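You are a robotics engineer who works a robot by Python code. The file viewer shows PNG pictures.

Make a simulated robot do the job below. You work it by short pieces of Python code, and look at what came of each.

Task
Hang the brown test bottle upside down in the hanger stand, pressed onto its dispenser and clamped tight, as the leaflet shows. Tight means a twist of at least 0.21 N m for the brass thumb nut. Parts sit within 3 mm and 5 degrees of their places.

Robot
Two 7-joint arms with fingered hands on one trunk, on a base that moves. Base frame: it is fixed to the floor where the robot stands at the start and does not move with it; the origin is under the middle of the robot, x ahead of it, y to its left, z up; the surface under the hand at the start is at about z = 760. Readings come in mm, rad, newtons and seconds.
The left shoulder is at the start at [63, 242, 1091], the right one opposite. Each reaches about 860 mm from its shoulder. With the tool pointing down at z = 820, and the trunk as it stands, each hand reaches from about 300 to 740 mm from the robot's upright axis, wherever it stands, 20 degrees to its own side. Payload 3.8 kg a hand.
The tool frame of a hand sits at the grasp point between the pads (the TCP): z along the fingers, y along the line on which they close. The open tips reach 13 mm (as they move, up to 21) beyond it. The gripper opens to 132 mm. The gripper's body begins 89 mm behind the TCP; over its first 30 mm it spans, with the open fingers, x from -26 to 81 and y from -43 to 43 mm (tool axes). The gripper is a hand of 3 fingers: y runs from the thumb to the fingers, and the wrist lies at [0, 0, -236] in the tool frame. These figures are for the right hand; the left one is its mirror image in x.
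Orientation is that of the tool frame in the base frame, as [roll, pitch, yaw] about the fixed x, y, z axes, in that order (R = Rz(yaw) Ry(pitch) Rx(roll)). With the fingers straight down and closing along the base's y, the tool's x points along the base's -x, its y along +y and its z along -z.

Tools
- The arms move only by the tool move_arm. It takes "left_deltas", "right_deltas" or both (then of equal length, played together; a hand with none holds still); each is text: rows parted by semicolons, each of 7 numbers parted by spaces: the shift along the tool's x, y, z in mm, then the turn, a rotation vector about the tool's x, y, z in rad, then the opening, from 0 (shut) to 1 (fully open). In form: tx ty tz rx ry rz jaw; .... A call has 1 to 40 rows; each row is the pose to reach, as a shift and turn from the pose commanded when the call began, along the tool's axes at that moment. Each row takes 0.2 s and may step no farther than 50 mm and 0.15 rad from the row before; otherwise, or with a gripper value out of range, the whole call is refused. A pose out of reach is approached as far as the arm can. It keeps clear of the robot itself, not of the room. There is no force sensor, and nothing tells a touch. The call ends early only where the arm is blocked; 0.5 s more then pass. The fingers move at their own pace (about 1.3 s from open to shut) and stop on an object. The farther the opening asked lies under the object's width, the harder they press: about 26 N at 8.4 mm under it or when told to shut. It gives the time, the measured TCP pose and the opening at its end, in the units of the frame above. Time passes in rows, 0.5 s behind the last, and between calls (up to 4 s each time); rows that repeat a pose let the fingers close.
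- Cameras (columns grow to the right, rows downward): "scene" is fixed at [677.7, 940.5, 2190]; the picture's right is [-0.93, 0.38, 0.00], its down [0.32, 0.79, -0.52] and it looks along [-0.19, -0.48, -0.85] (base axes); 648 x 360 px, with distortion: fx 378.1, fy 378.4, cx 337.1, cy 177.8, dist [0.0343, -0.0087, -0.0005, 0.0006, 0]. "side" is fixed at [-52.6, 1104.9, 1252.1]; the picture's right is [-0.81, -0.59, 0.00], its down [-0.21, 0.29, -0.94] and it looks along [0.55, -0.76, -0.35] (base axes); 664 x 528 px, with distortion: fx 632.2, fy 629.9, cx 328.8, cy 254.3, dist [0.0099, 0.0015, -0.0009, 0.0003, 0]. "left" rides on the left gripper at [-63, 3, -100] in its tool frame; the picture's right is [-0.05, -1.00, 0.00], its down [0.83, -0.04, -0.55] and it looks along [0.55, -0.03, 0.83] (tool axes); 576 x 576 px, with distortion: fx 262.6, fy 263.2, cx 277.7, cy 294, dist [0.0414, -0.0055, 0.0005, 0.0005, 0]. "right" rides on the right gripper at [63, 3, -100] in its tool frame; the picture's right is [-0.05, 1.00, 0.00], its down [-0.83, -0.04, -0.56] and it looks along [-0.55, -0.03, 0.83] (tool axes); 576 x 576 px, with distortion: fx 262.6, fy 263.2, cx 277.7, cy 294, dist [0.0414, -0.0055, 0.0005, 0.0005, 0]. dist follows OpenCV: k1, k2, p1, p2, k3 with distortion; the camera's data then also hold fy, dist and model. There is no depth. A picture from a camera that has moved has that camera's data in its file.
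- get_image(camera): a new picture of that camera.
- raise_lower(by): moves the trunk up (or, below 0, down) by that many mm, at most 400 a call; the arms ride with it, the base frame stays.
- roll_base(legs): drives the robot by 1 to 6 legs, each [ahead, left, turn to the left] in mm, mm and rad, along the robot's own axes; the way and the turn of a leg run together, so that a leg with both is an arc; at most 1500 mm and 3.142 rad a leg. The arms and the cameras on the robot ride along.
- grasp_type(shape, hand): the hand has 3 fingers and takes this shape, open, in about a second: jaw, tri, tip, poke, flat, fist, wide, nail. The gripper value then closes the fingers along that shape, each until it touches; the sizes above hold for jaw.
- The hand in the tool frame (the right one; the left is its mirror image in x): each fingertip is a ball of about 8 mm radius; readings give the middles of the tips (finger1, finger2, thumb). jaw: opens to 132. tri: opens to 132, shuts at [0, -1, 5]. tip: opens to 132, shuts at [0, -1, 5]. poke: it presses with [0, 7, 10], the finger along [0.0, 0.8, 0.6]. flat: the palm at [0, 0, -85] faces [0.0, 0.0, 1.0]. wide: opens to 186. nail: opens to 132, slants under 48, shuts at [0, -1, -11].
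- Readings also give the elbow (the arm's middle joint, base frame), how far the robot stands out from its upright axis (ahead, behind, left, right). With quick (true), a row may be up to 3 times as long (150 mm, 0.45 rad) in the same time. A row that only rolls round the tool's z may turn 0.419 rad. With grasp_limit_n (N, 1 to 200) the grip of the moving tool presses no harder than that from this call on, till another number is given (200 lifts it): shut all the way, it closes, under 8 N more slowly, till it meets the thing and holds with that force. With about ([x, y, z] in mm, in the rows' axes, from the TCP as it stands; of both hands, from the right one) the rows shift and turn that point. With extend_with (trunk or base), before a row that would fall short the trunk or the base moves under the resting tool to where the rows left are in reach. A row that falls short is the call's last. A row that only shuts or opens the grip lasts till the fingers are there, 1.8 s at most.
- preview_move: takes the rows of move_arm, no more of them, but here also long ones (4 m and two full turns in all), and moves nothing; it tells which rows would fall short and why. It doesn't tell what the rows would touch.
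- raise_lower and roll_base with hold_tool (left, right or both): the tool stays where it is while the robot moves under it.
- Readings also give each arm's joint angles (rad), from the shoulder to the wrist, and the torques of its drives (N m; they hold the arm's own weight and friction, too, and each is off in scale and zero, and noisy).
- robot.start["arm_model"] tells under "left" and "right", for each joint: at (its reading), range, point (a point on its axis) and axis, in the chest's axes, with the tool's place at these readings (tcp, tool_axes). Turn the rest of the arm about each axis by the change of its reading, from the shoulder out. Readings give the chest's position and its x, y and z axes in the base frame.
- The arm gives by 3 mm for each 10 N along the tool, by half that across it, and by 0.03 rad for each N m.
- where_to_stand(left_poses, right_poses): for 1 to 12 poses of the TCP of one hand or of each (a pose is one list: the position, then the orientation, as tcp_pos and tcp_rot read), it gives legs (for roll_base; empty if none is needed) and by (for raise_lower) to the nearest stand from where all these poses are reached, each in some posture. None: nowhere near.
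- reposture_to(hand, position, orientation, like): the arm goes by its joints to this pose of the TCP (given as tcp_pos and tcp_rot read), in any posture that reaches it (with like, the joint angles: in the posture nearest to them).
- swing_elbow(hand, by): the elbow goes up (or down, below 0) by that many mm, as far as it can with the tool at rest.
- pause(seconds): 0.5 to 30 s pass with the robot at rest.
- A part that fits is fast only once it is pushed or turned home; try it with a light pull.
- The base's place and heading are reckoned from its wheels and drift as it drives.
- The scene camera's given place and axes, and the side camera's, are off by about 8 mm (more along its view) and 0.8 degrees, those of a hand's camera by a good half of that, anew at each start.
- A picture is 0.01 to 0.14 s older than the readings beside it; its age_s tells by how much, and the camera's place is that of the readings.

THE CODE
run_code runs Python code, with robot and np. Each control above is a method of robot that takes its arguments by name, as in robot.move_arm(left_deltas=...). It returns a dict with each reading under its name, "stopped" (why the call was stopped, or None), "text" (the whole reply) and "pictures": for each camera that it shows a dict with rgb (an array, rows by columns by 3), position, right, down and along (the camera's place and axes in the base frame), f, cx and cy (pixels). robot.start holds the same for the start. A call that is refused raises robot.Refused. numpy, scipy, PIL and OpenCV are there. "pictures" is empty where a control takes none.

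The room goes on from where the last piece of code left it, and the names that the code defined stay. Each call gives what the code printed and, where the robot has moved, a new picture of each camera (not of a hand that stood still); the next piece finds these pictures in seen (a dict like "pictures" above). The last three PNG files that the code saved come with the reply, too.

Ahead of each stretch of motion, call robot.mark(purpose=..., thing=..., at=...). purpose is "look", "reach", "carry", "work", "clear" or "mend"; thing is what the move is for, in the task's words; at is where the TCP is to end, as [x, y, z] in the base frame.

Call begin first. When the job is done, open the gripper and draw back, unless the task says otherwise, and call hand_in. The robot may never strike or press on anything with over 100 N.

Request:
begin()

```text
The code runs in /workdir/runs/start0.
t: 0.0
left_tcp_pos: [299.0, 321.2, 1148.5]
left_tcp_rot: [-3.142, 0.0, -3.141]
left_grip_width: 131.8
left_shape: jaw
left_fingertips: [[-12.3, 74.6, 4.7], [12.3, 74.3, 5.0], [0.5, -74.1, 4.1]]
left_joint angles: [0.555, 2.07, 0.625, 2.004, -0.77, 1.943, -0.691]
left_joint torques: [4.72, 12.05, 6.46, -4.99, 0.03, -0.11, -0.12]
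left_elbow: [113.1, 516.4, 1256.7]
right_tcp_pos: [371.8, 7.1, 1198.7]
right_tcp_rot: [3.138, -0.001, 3.139]
right_grip_width: 131.8
right_shape: jaw
right_fingertips: [[12.0, 73.9, 5.5], [-11.6, 74.9, 5.3], [-0.3, -75.4, 3.7]]
right_joint angles: [2.473, 0.702, -1.005, 1.504, 2.129, -2.011, 0.009]
right_joint torques: [11.04, 3.43, 5.06, -3.32, 0.11, -0.03, -0.1]
right_elbow: [349.3, -257.1, 1291.4]
trunk travel left (down, up): [-400.0, 82.0]
robot x, y, heading: [4.9, -0.7, 0.003]
stands out: [436.0, 280.0, 593.0, 326.0]
chest position: [33.2, -0.6, 1100.9]
chest axes: [[0.9148, 0.0, -0.4039], [0.0, 1.0, 0.0], [0.4039, 0.0, 0.9148]]
at 0 s; pictures: scene, right, left, side
```

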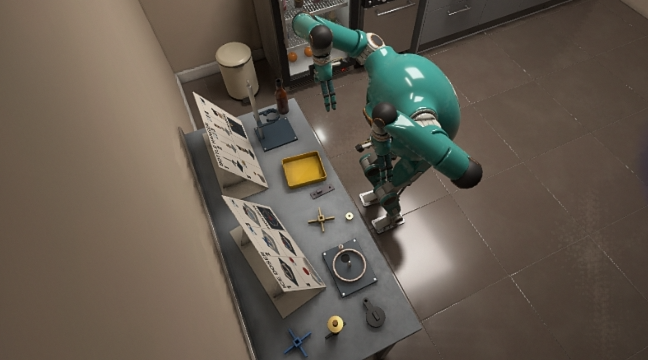

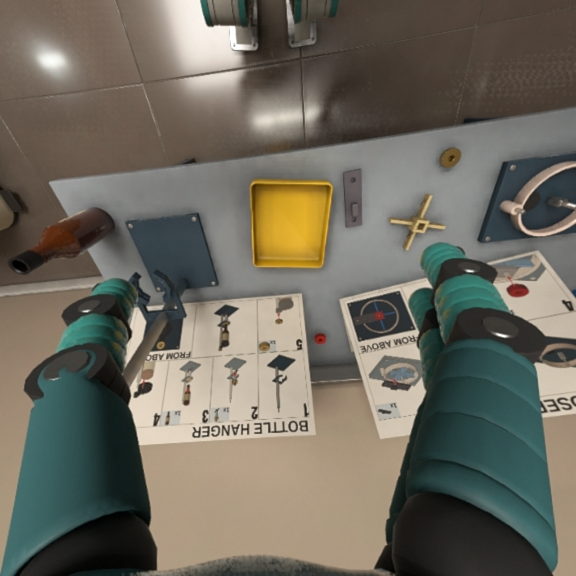

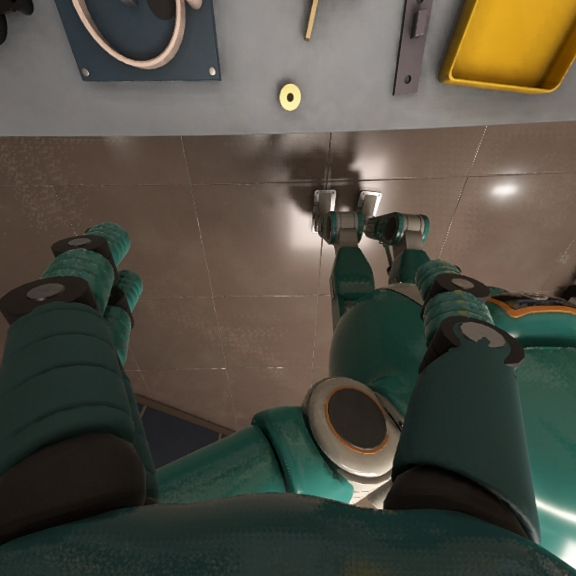

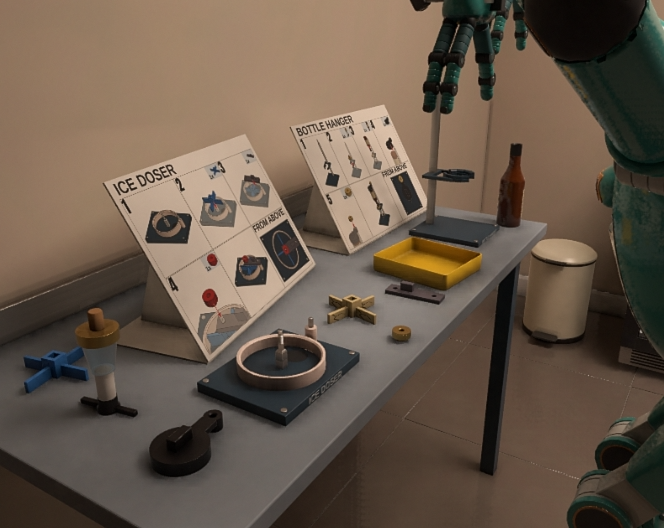

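```python
import numpy as np, cv2
from PIL import Image
print(robot.start.keys())
P=robot.start['pictures']
for k,v in P.items():
    print(k,{a:(b if a!='rgb' else b.shape) for a,b in v.items()})
def crop(p,box,s,name,rot=0):
    im=Image.fromarray(p['rgb'] if isinstance(p,dict) else p).crop(box)
    im=im.resize((int(im.width*s),int(im.height*s)),Image.BICUBIC)
    if rot: im=im.rotate(rot,expand=True)
    im.save(name)
crop(P['right'],(100,270,340,460),5,'a.png',180)
crop(P['side'],(280,90,560,290),4.5,'b.png')
crop(P['scene'],(170,60,430,360),4,'c.png')
print(robot.start['arm_model'])
```

```text
dict_keys(['stopped', 'text', 't', 'left_tcp_pos', 'left_tcp_rot', 'left_grip_width', 'left_shape', 'left_fingertips', 'left_joint angles', 'left_joint torques', 'left_elbow', 'right_tcp_pos', 'right_tcp_rot', 'right_grip_width', 'right_shape', 'right_fingertips', 'right_joint angles', 'right_joint torques', 'right_elbow', 'trunk travel left (down, up)', 'robot x, y, heading', 'stands out', 'chest position', 'chest axes', 'pictures', 'arm_model'])
scene {'position': array([ 677.7,  940.5, 2190. ]), 'right': array([-0.9269,  0.3754,  0.    ]), 'down': array([ 0.3209,  0.7924, -0.5188]), 'along': array([-0.1947, -0.4808, -0.8549]), 'f': 378.1, 'cx': 337.1, 'cy': 177.8, 'fy': 378.4, 'dist': array([ 0.0343, -0.0087, -0.0005,  0.0006,  0.    ]), 'model': 'radial', 'age_s': 0.074, 'rgb': (360, 648, 3)}
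right {'position': array([ 307.9,   10.9, 1299.8]), 'right': array([ 5.490e-02,  9.985e-01, -3.000e-04]), 'down': array([ 0.8305, -0.0455,  0.5552]), 'along': array([ 0.5543, -0.0308, -0.8318]), 'f': 262.6, 'cx': 277.7, 'cy': 294.0, 'fy': 263.2, 'dist': array([ 0.0414, -0.0055,  0.0005,  0.0005,  0.    ]), 'model': 'radial', 'age_s': 0.086, 'rgb': (576, 576, 3)}
left {'position': array([ 361.6,  325.9, 1248. ]), 'right': array([ 0.0531, -0.9986,  0.0018]), 'down': array([-0.8308, -0.0432,  0.555 ]), 'along': array([-0.5541, -0.0309, -0.8319]), 'f': 262.6, 'cx': 277.7, 'cy': 294.0, 'fy': 263.2, 'dist': array([ 0.0414, -0.0055,  0.0005,  0.0005,  0.    ]), 'model': 'radial', 'age_s': 0.085, 'rgb': (576, 576, 3)}
side {'position': array([ -52.6, 1104.9, 1252.1]), 'right': array([-0.8087, -0.5882,  0.    ]), 'down': array([-0.2082,  0.2863, -0.9352]), 'along': array([ 0.5501, -0.7564, -0.354 ]), 'f': 632.2, 'cx': 328.8, 'cy': 254.3, 'fy': 629.9, 'dist': array([ 0.0099,  0.0015, -0.0009,  0.0003,  0.    ]), 'model': 'radial', 'age_s': 0.08, 'rgb': (528, 664, 3)}
{'left': {'at': [0.55449, 2.07031, 0.62465, 2.00329, -0.76986, 1.94325, -0.69045], 'range': [[-1.15192, 2.96706], [-0.40143, 2.56563], [-2.56563, 2.56563], [0.03491, 2.51327], [-2.86234, 2.86234], [-2.00713, 2.00713], [-3.00197, 3.00197]], 'point': [[20.0, 173.9, 0.0], [30.7, 242.0, 2.9], [20.6, 327.8, 46.5], [8.6, 516.6, 173.0], [48.3, 467.3, 250.1], [128.4, 322.1, 366.1], [150.6, 322.1, 315.8]], 'axis': [[0.0, -0.9553, -0.2955], [0.8502, -0.1556, 0.503], [0.1044, -0.8866, -0.4507], [0.9158, 0.2624, -0.3041], [-0.3959, 0.7175, -0.5731], [0.7047, 0.6375, 0.3114], [-0.4044, 0.0003, 0.9146]], 'slides': [False, False, False, False, False, False, False], 'tcp': [224.0, 322.0, 149.9], 'tool_axes': [[-0.9146, -0.0008, -0.4044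], [-0.0006, 1.0, -0.0006], [0.4044, -0.0003, -0.9146]]}, 'right': {'at': [2.47313, 0.70145, -1.00531, 1.505, 2.12983, -2.00992, 0.00873], 'range': [[-1.15192, 2.96706], [-0.40143, 2.56563], [-2.56563, 2.56563], [0.03491, 2.51327], [-2.86234, 2.86234], [-2.00713, 2.00713], [-3.00197, 3.00197]], 'point': [[20.0, -173.9, 0.0], [32.6, -232.2, 34.8], [87.8, -247.6, 112.7], [210.2, -256.6, 304.4], [210.5, -176.9, 364.4], [174.4, 6.1, 442.8], [196.6, 6.2, 392.5]], 'axis': [[0.0, -0.9553, 0.2955], [0.7848, -0.1831, -0.5921], [0.5705, -0.1599, 0.8056], [-0.7924, -0.3651, 0.4886], [-0.1781, 0.9046, 0.3872], [0.9149, 0.0073, 0.4037], [0.4037, 0.001, -0.9149]], 'slides': [False, False, False, False, False, False, False], 'tcp': [269.9, 6.4, 226.6], 'tool_axes': [[-0.9149, 0.0014, -0.4037], [0.0009, 1.0, 0.0015], [0.4037, 0.001, -0.9149]]}}
at 0 s; pictures: a.png, b.png, c.png
```

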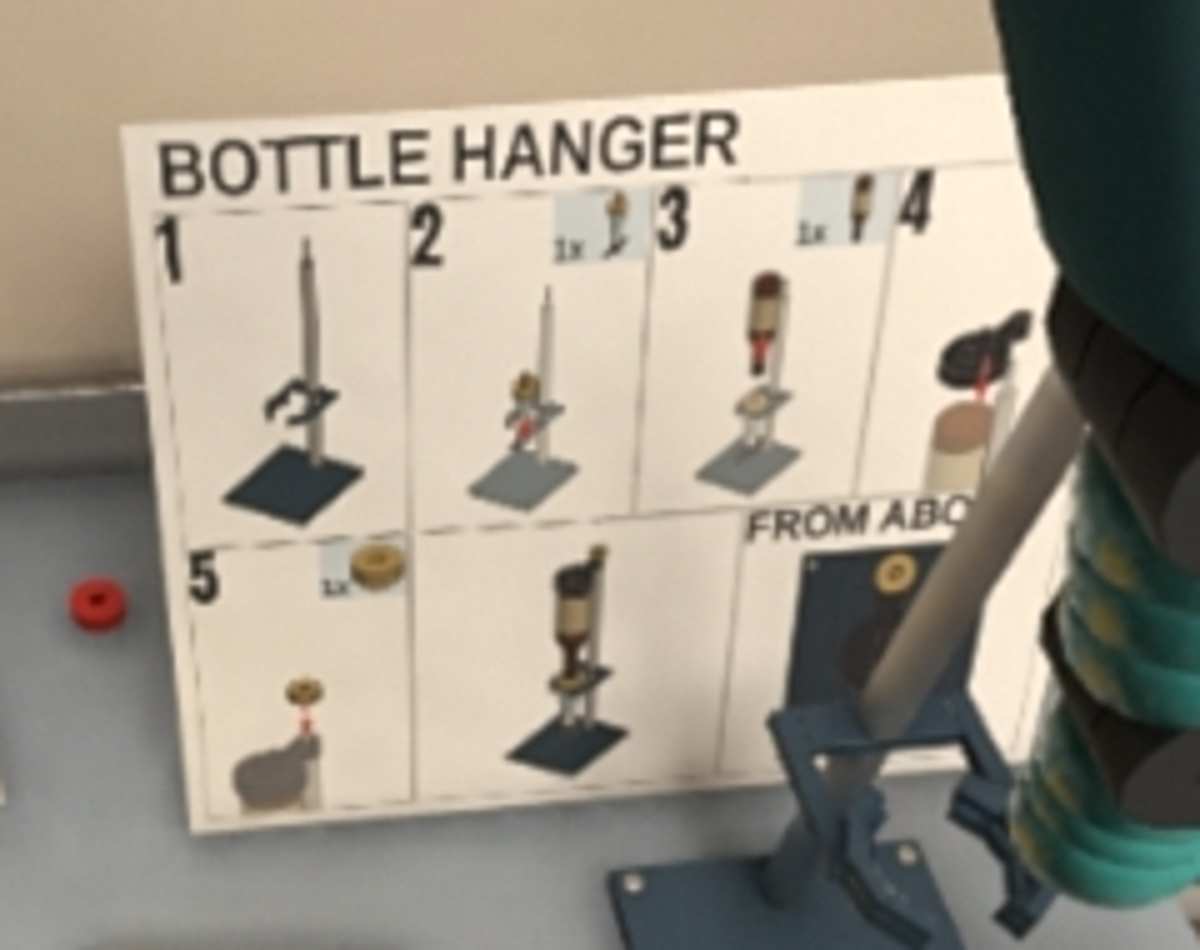

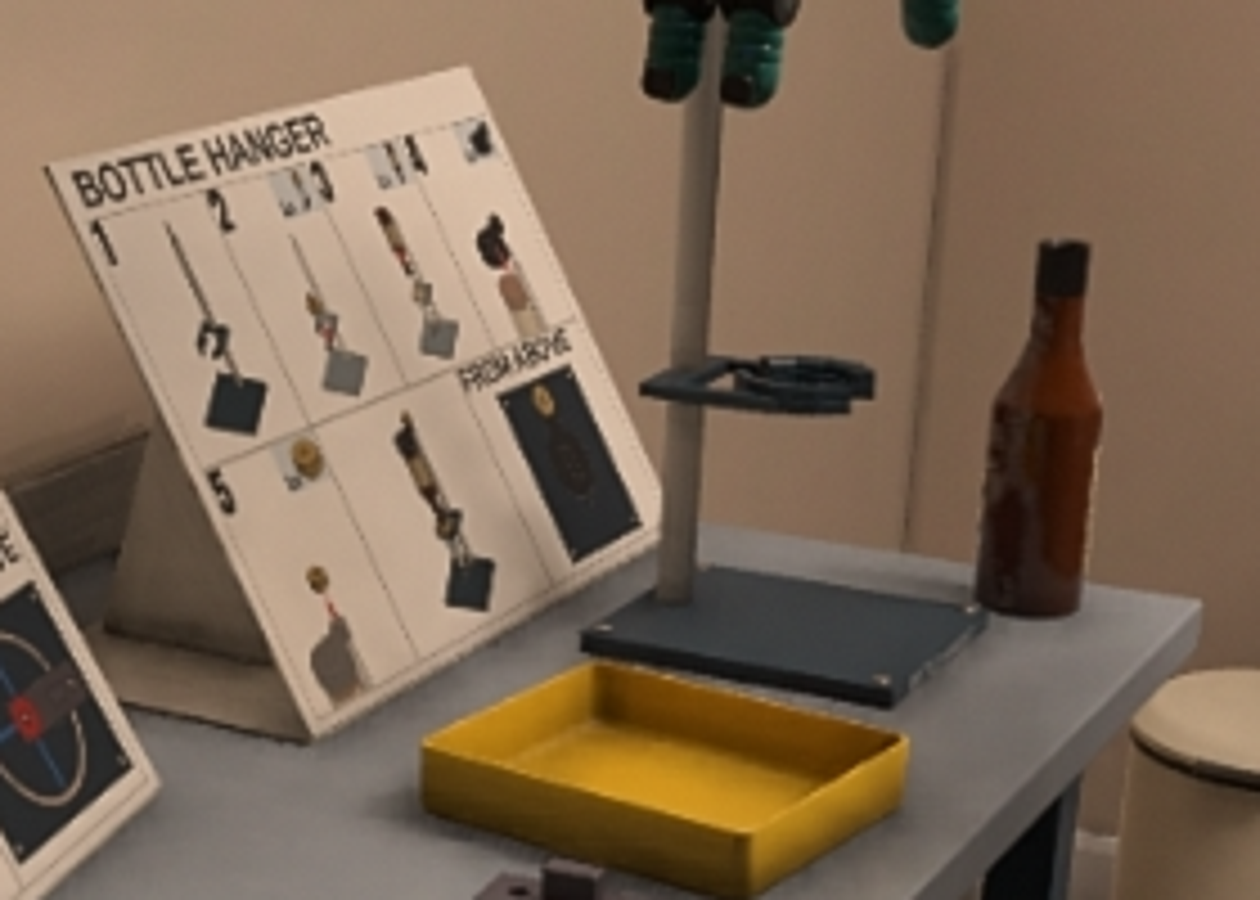

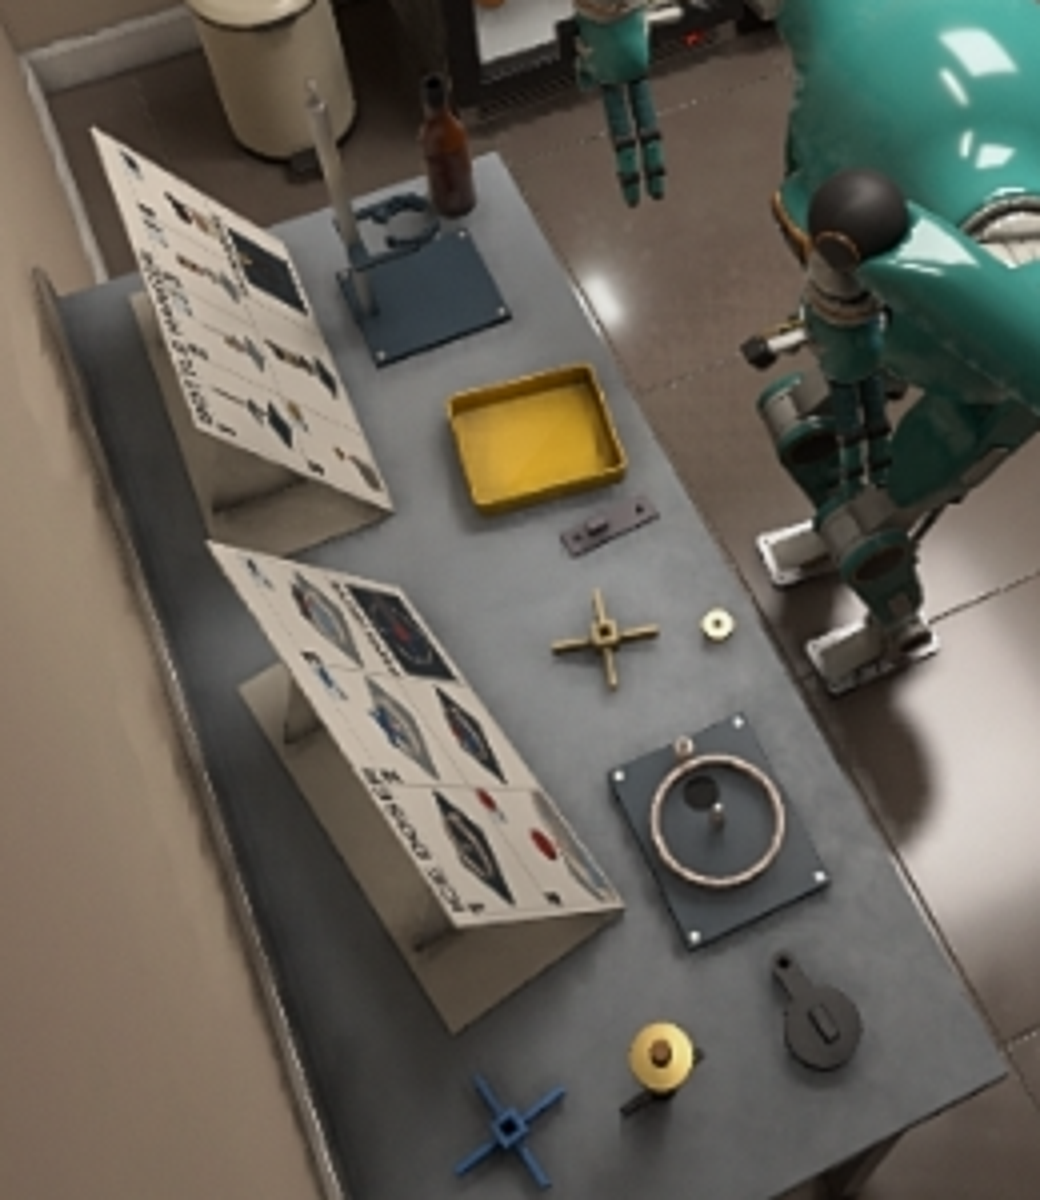

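```python
crop(P['side'],(10,290,240,490),5.5,'a.png')
crop(P['right'],(0,170,230,400),5,'b.png',180)
# rectify leaflet
src=np.float32([[316,433],[316,293],[110,300],[100,446]])
crop(P['right'],(120,290,320,450),6.5,'c.png',180)
```

```text
at 0 s; pictures: a.png, b.png, c.png
```

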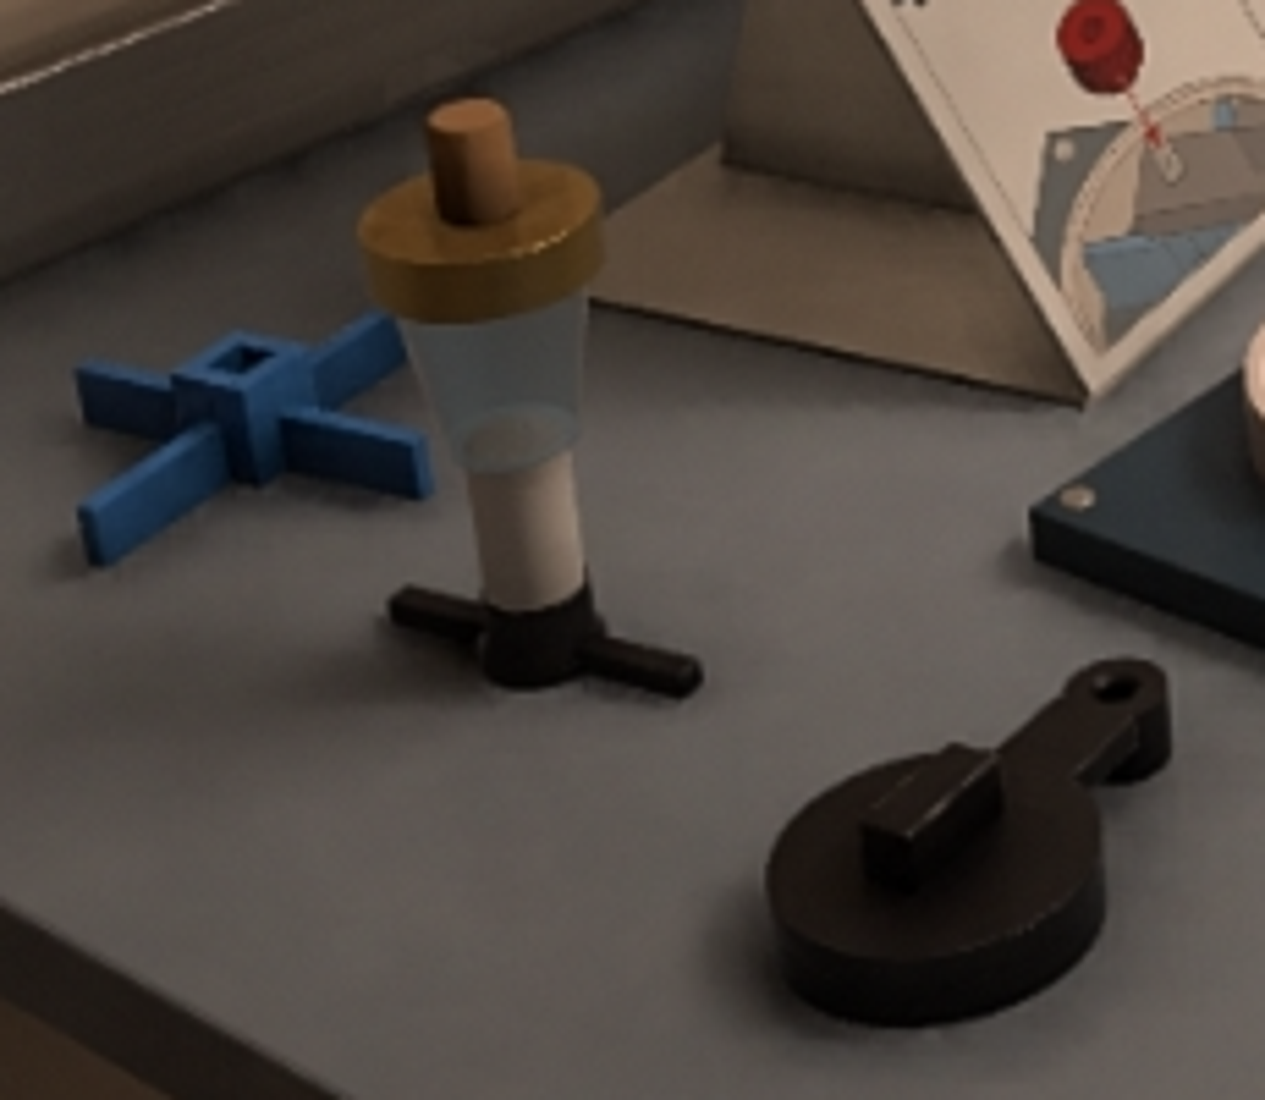

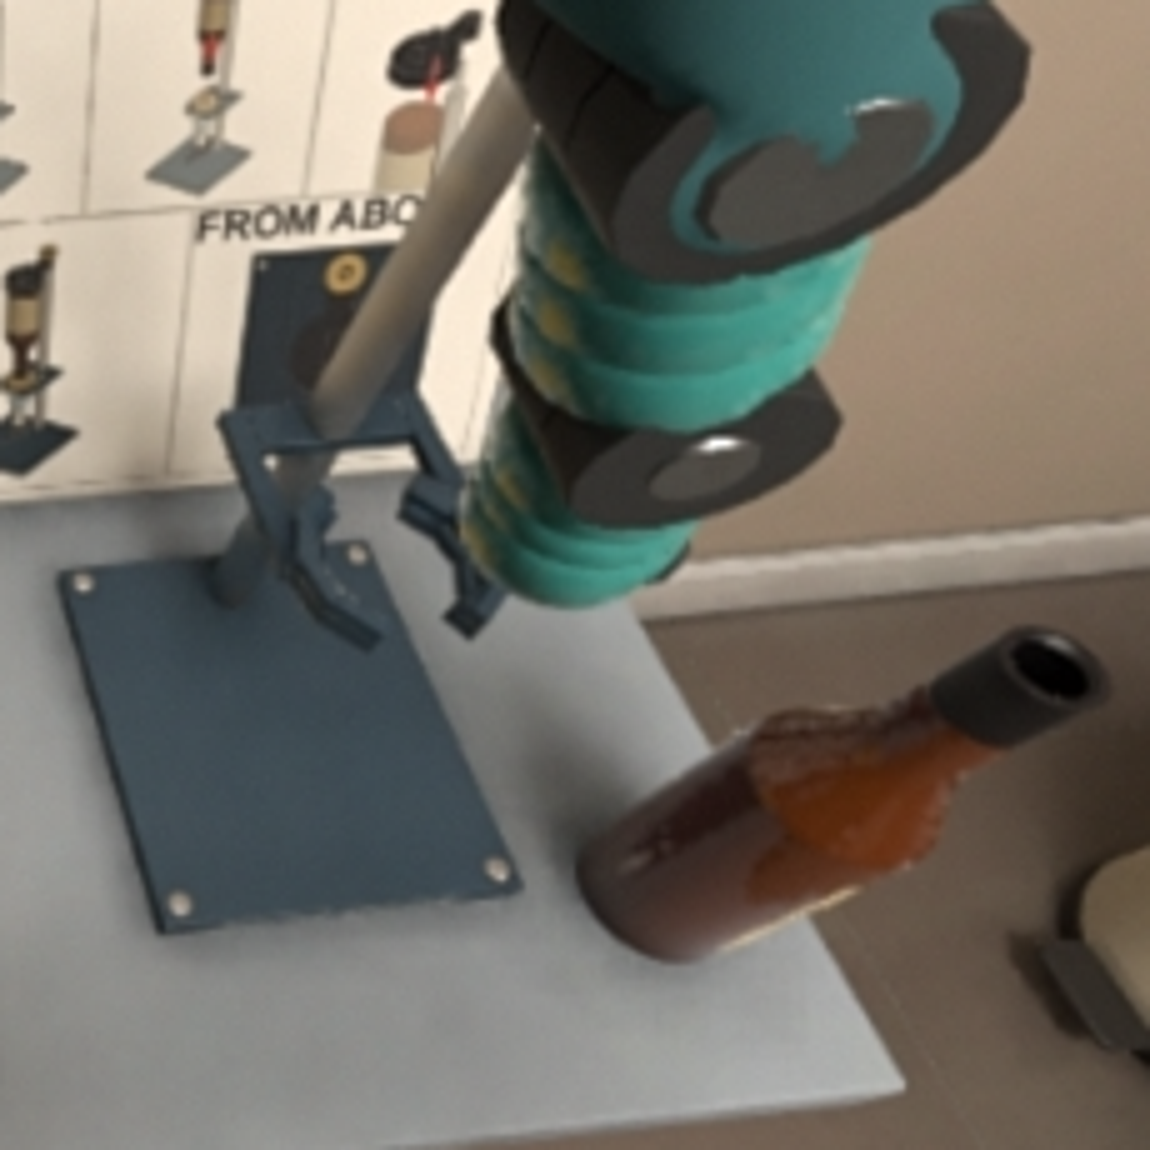

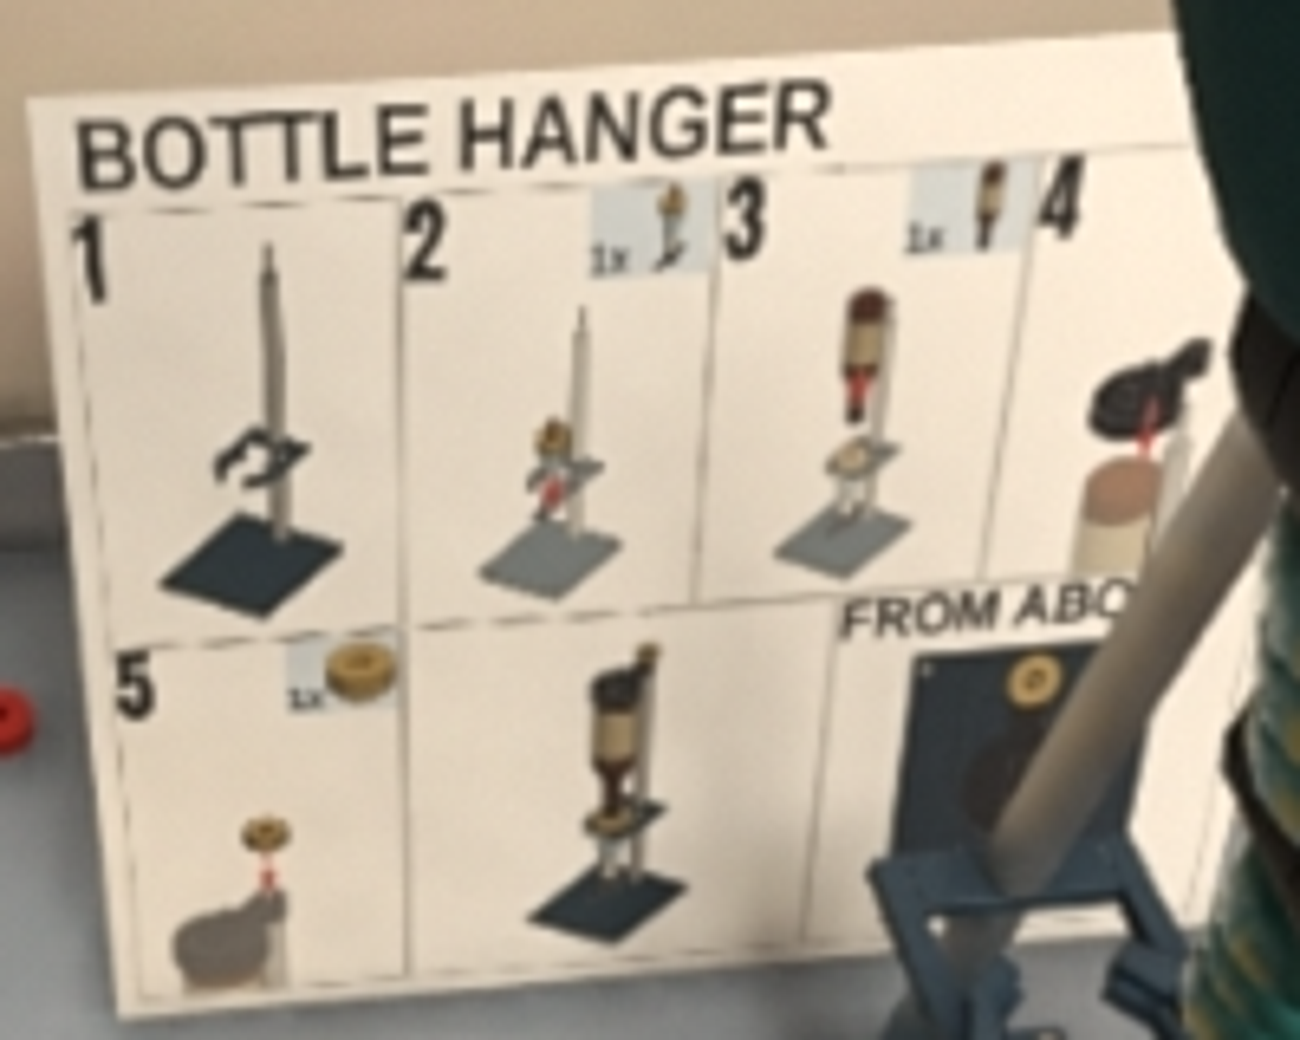

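```python
from scipy.spatial.transform import Rotation as Rot
from scipy.optimize import least_squares
from PIL import ImageDraw
def camR(p): return np.array([p['right'],p['down'],p['along']],float)
def Kd(p): return np.array([[p['f'],0,p['cx']],[0,p['fy'],p['cy']],[0,0,1.]]),np.array(p['dist'],float)
def proj(p,X):
    X=np.atleast_2d(np.array(X,float)); c=(X-p['position'])@camR(p).T
    K,d=Kd(p)
    uv,_=cv2.projectPoints(c.reshape(-1,1,3),np.zeros(3),np.zeros(3),K,d)
    return uv.reshape(-1,2)
def ray(p,uv):
    K,d=Kd(p)
    n=cv2.undistortPointsIter(np.array(uv,float).reshape(-1,1,2),K,d,None,None,(3,50,1e-10)).reshape(-1,2)[0]
    v=camR(p).T@np.array([n[0],n[1],1.]); return v/np.linalg.norm(v)
def onz(p,uv,z):
    v=ray(p,uv); return p['position']+v*(z-p['position'][2])/v[2]
def tri(obs):
    A=np.zeros((3,3));b=np.zeros(3)
    for p,uv in obs:
        v=ray(p,uv);M=np.eye(3)-np.outer(v,v);A+=M;b+=M@p['position']
    X=np.linalg.solve(A,b)
    return X,[np.round(proj(p,X)[0]-uv,1) for p,uv in obs]
def grid(p,box,s,name,step=10,pts=None,gain=1.0,lines=None):
    rgb=p['rgb'] if isinstance(p,dict) else p
    if gain!=1.0: rgb=(255*(rgb/255.)**(1/gain)).astype(np.uint8)
    im=Image.fromarray(rgb).crop(box); im=im.resize((int(im.width*s),int(im.height*s)),Image.BICUBIC)
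    d=ImageDraw.Draw(im)
    f=lambda u,v:((u-box[0]+.5)*s,(v-box[1]+.5)*s)
    if step:
        for u in range(-(-box[0]//step)*step,box[2],step):
            x=f(u,0)[0]; d.line([x,0,x,8],fill=(0,255,255)); d.text((x+2,8),str(u),fill=(0,255,255))
        for v in range(-(-box[1]//step)*step,box[3],step):
            y=f(0,v)[1]; d.line([0,y,8,y],fill=(0,255,255)); d.text((10,y-4),str(v),fill=(0,255,255))
    if pts is not None:
        for u,v in pts:
            x,y=f(u,v); d.ellipse([x-1.5,y-1.5,x+1.5,y+1.5],fill=(0,255,0))
    if lines is not None:
        for L in lines: d.line([f(*q) for q in L],fill=(0,255,0),width=1)
    im.save(name)
np.set_printoptions(precision=2,suppress=True,linewidth=160)
grid(P['right'],(0,160,240,400),5,'a.png')
grid(P['right'],(330,100,576,350),5,'b.png')
grid(P['left'],(40,0,576,150),2.6,'c.png',20)
```

```text
at 0 s; pictures: a.png, b.png, c.png
```

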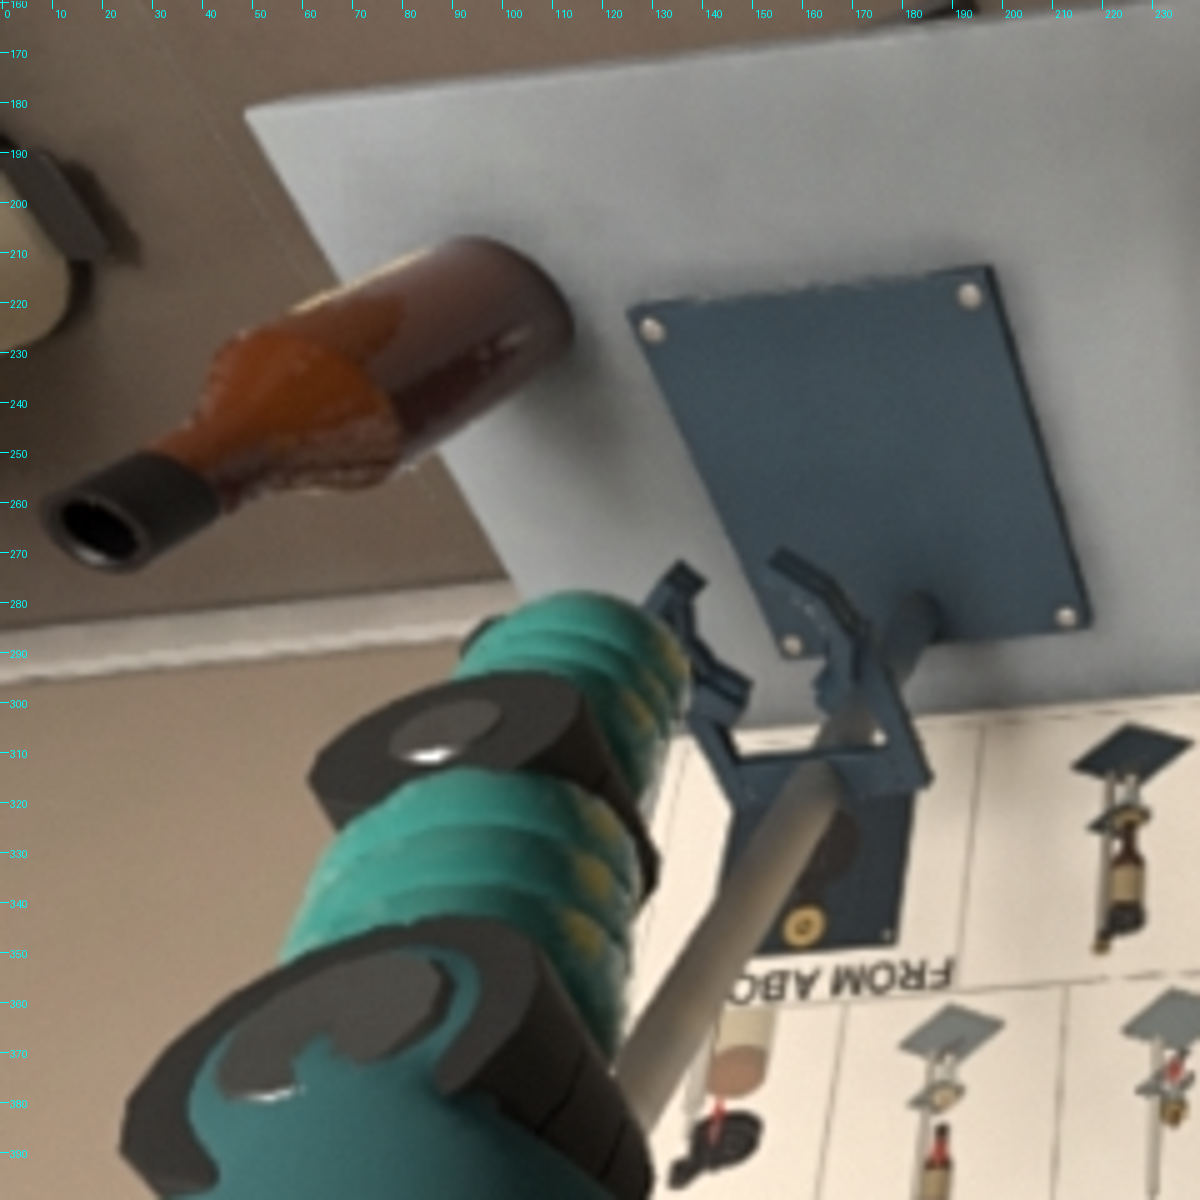

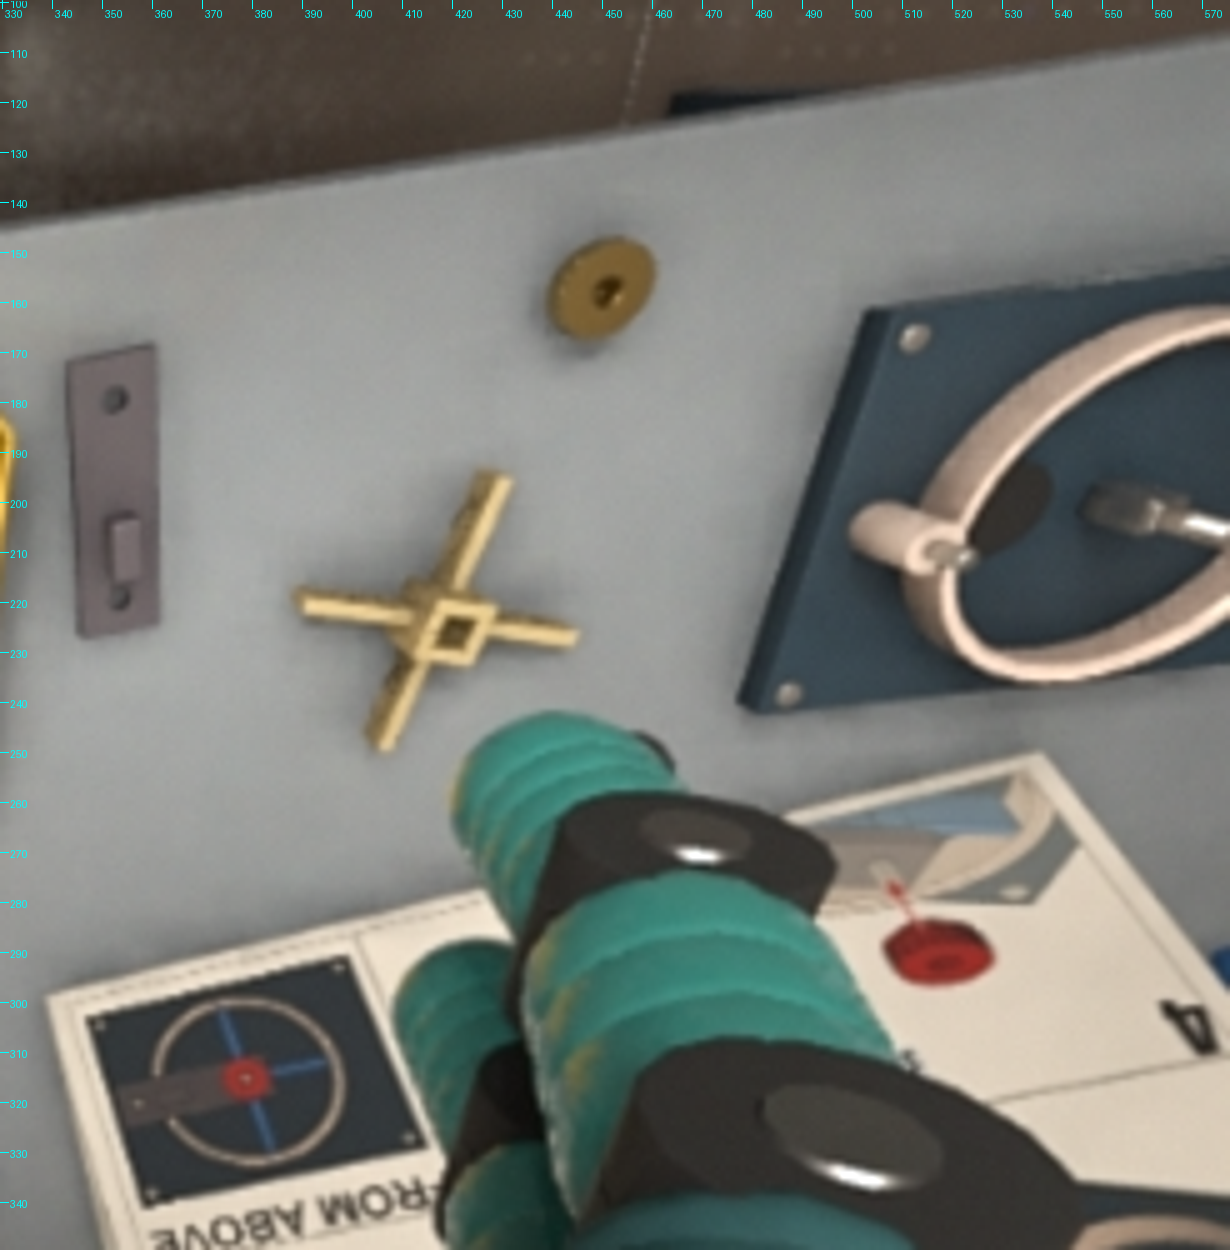

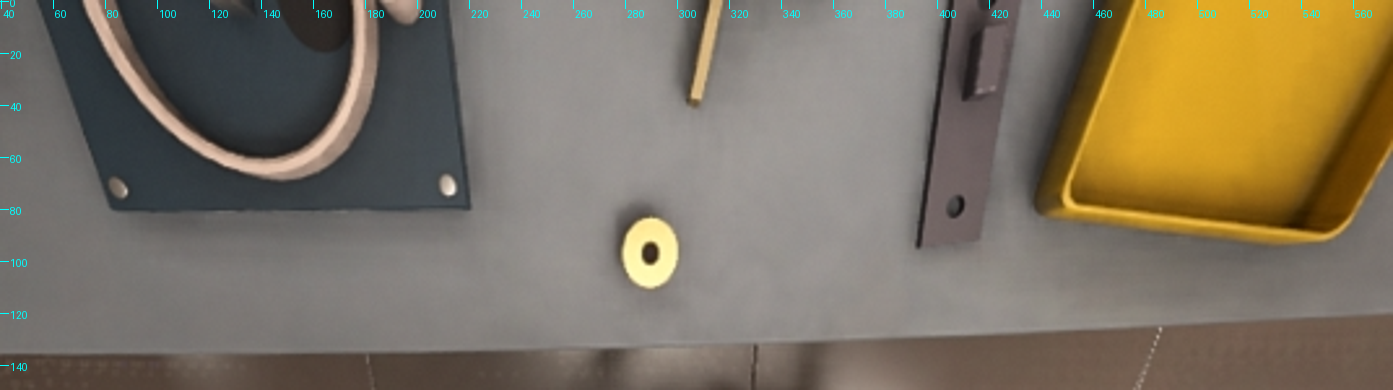

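```python
grid(P['side'],(360,90,560,310),6,'a.png',gain=1.4)
grid(P['side'],(130,280,430,490),4.5,'b.png',gain=1.4)
grid(P['scene'],(230,70,400,360),4.5,'c.png',gain=1.2)
```

```text
at 0 s; pictures: a.png, b.png, c.png
```

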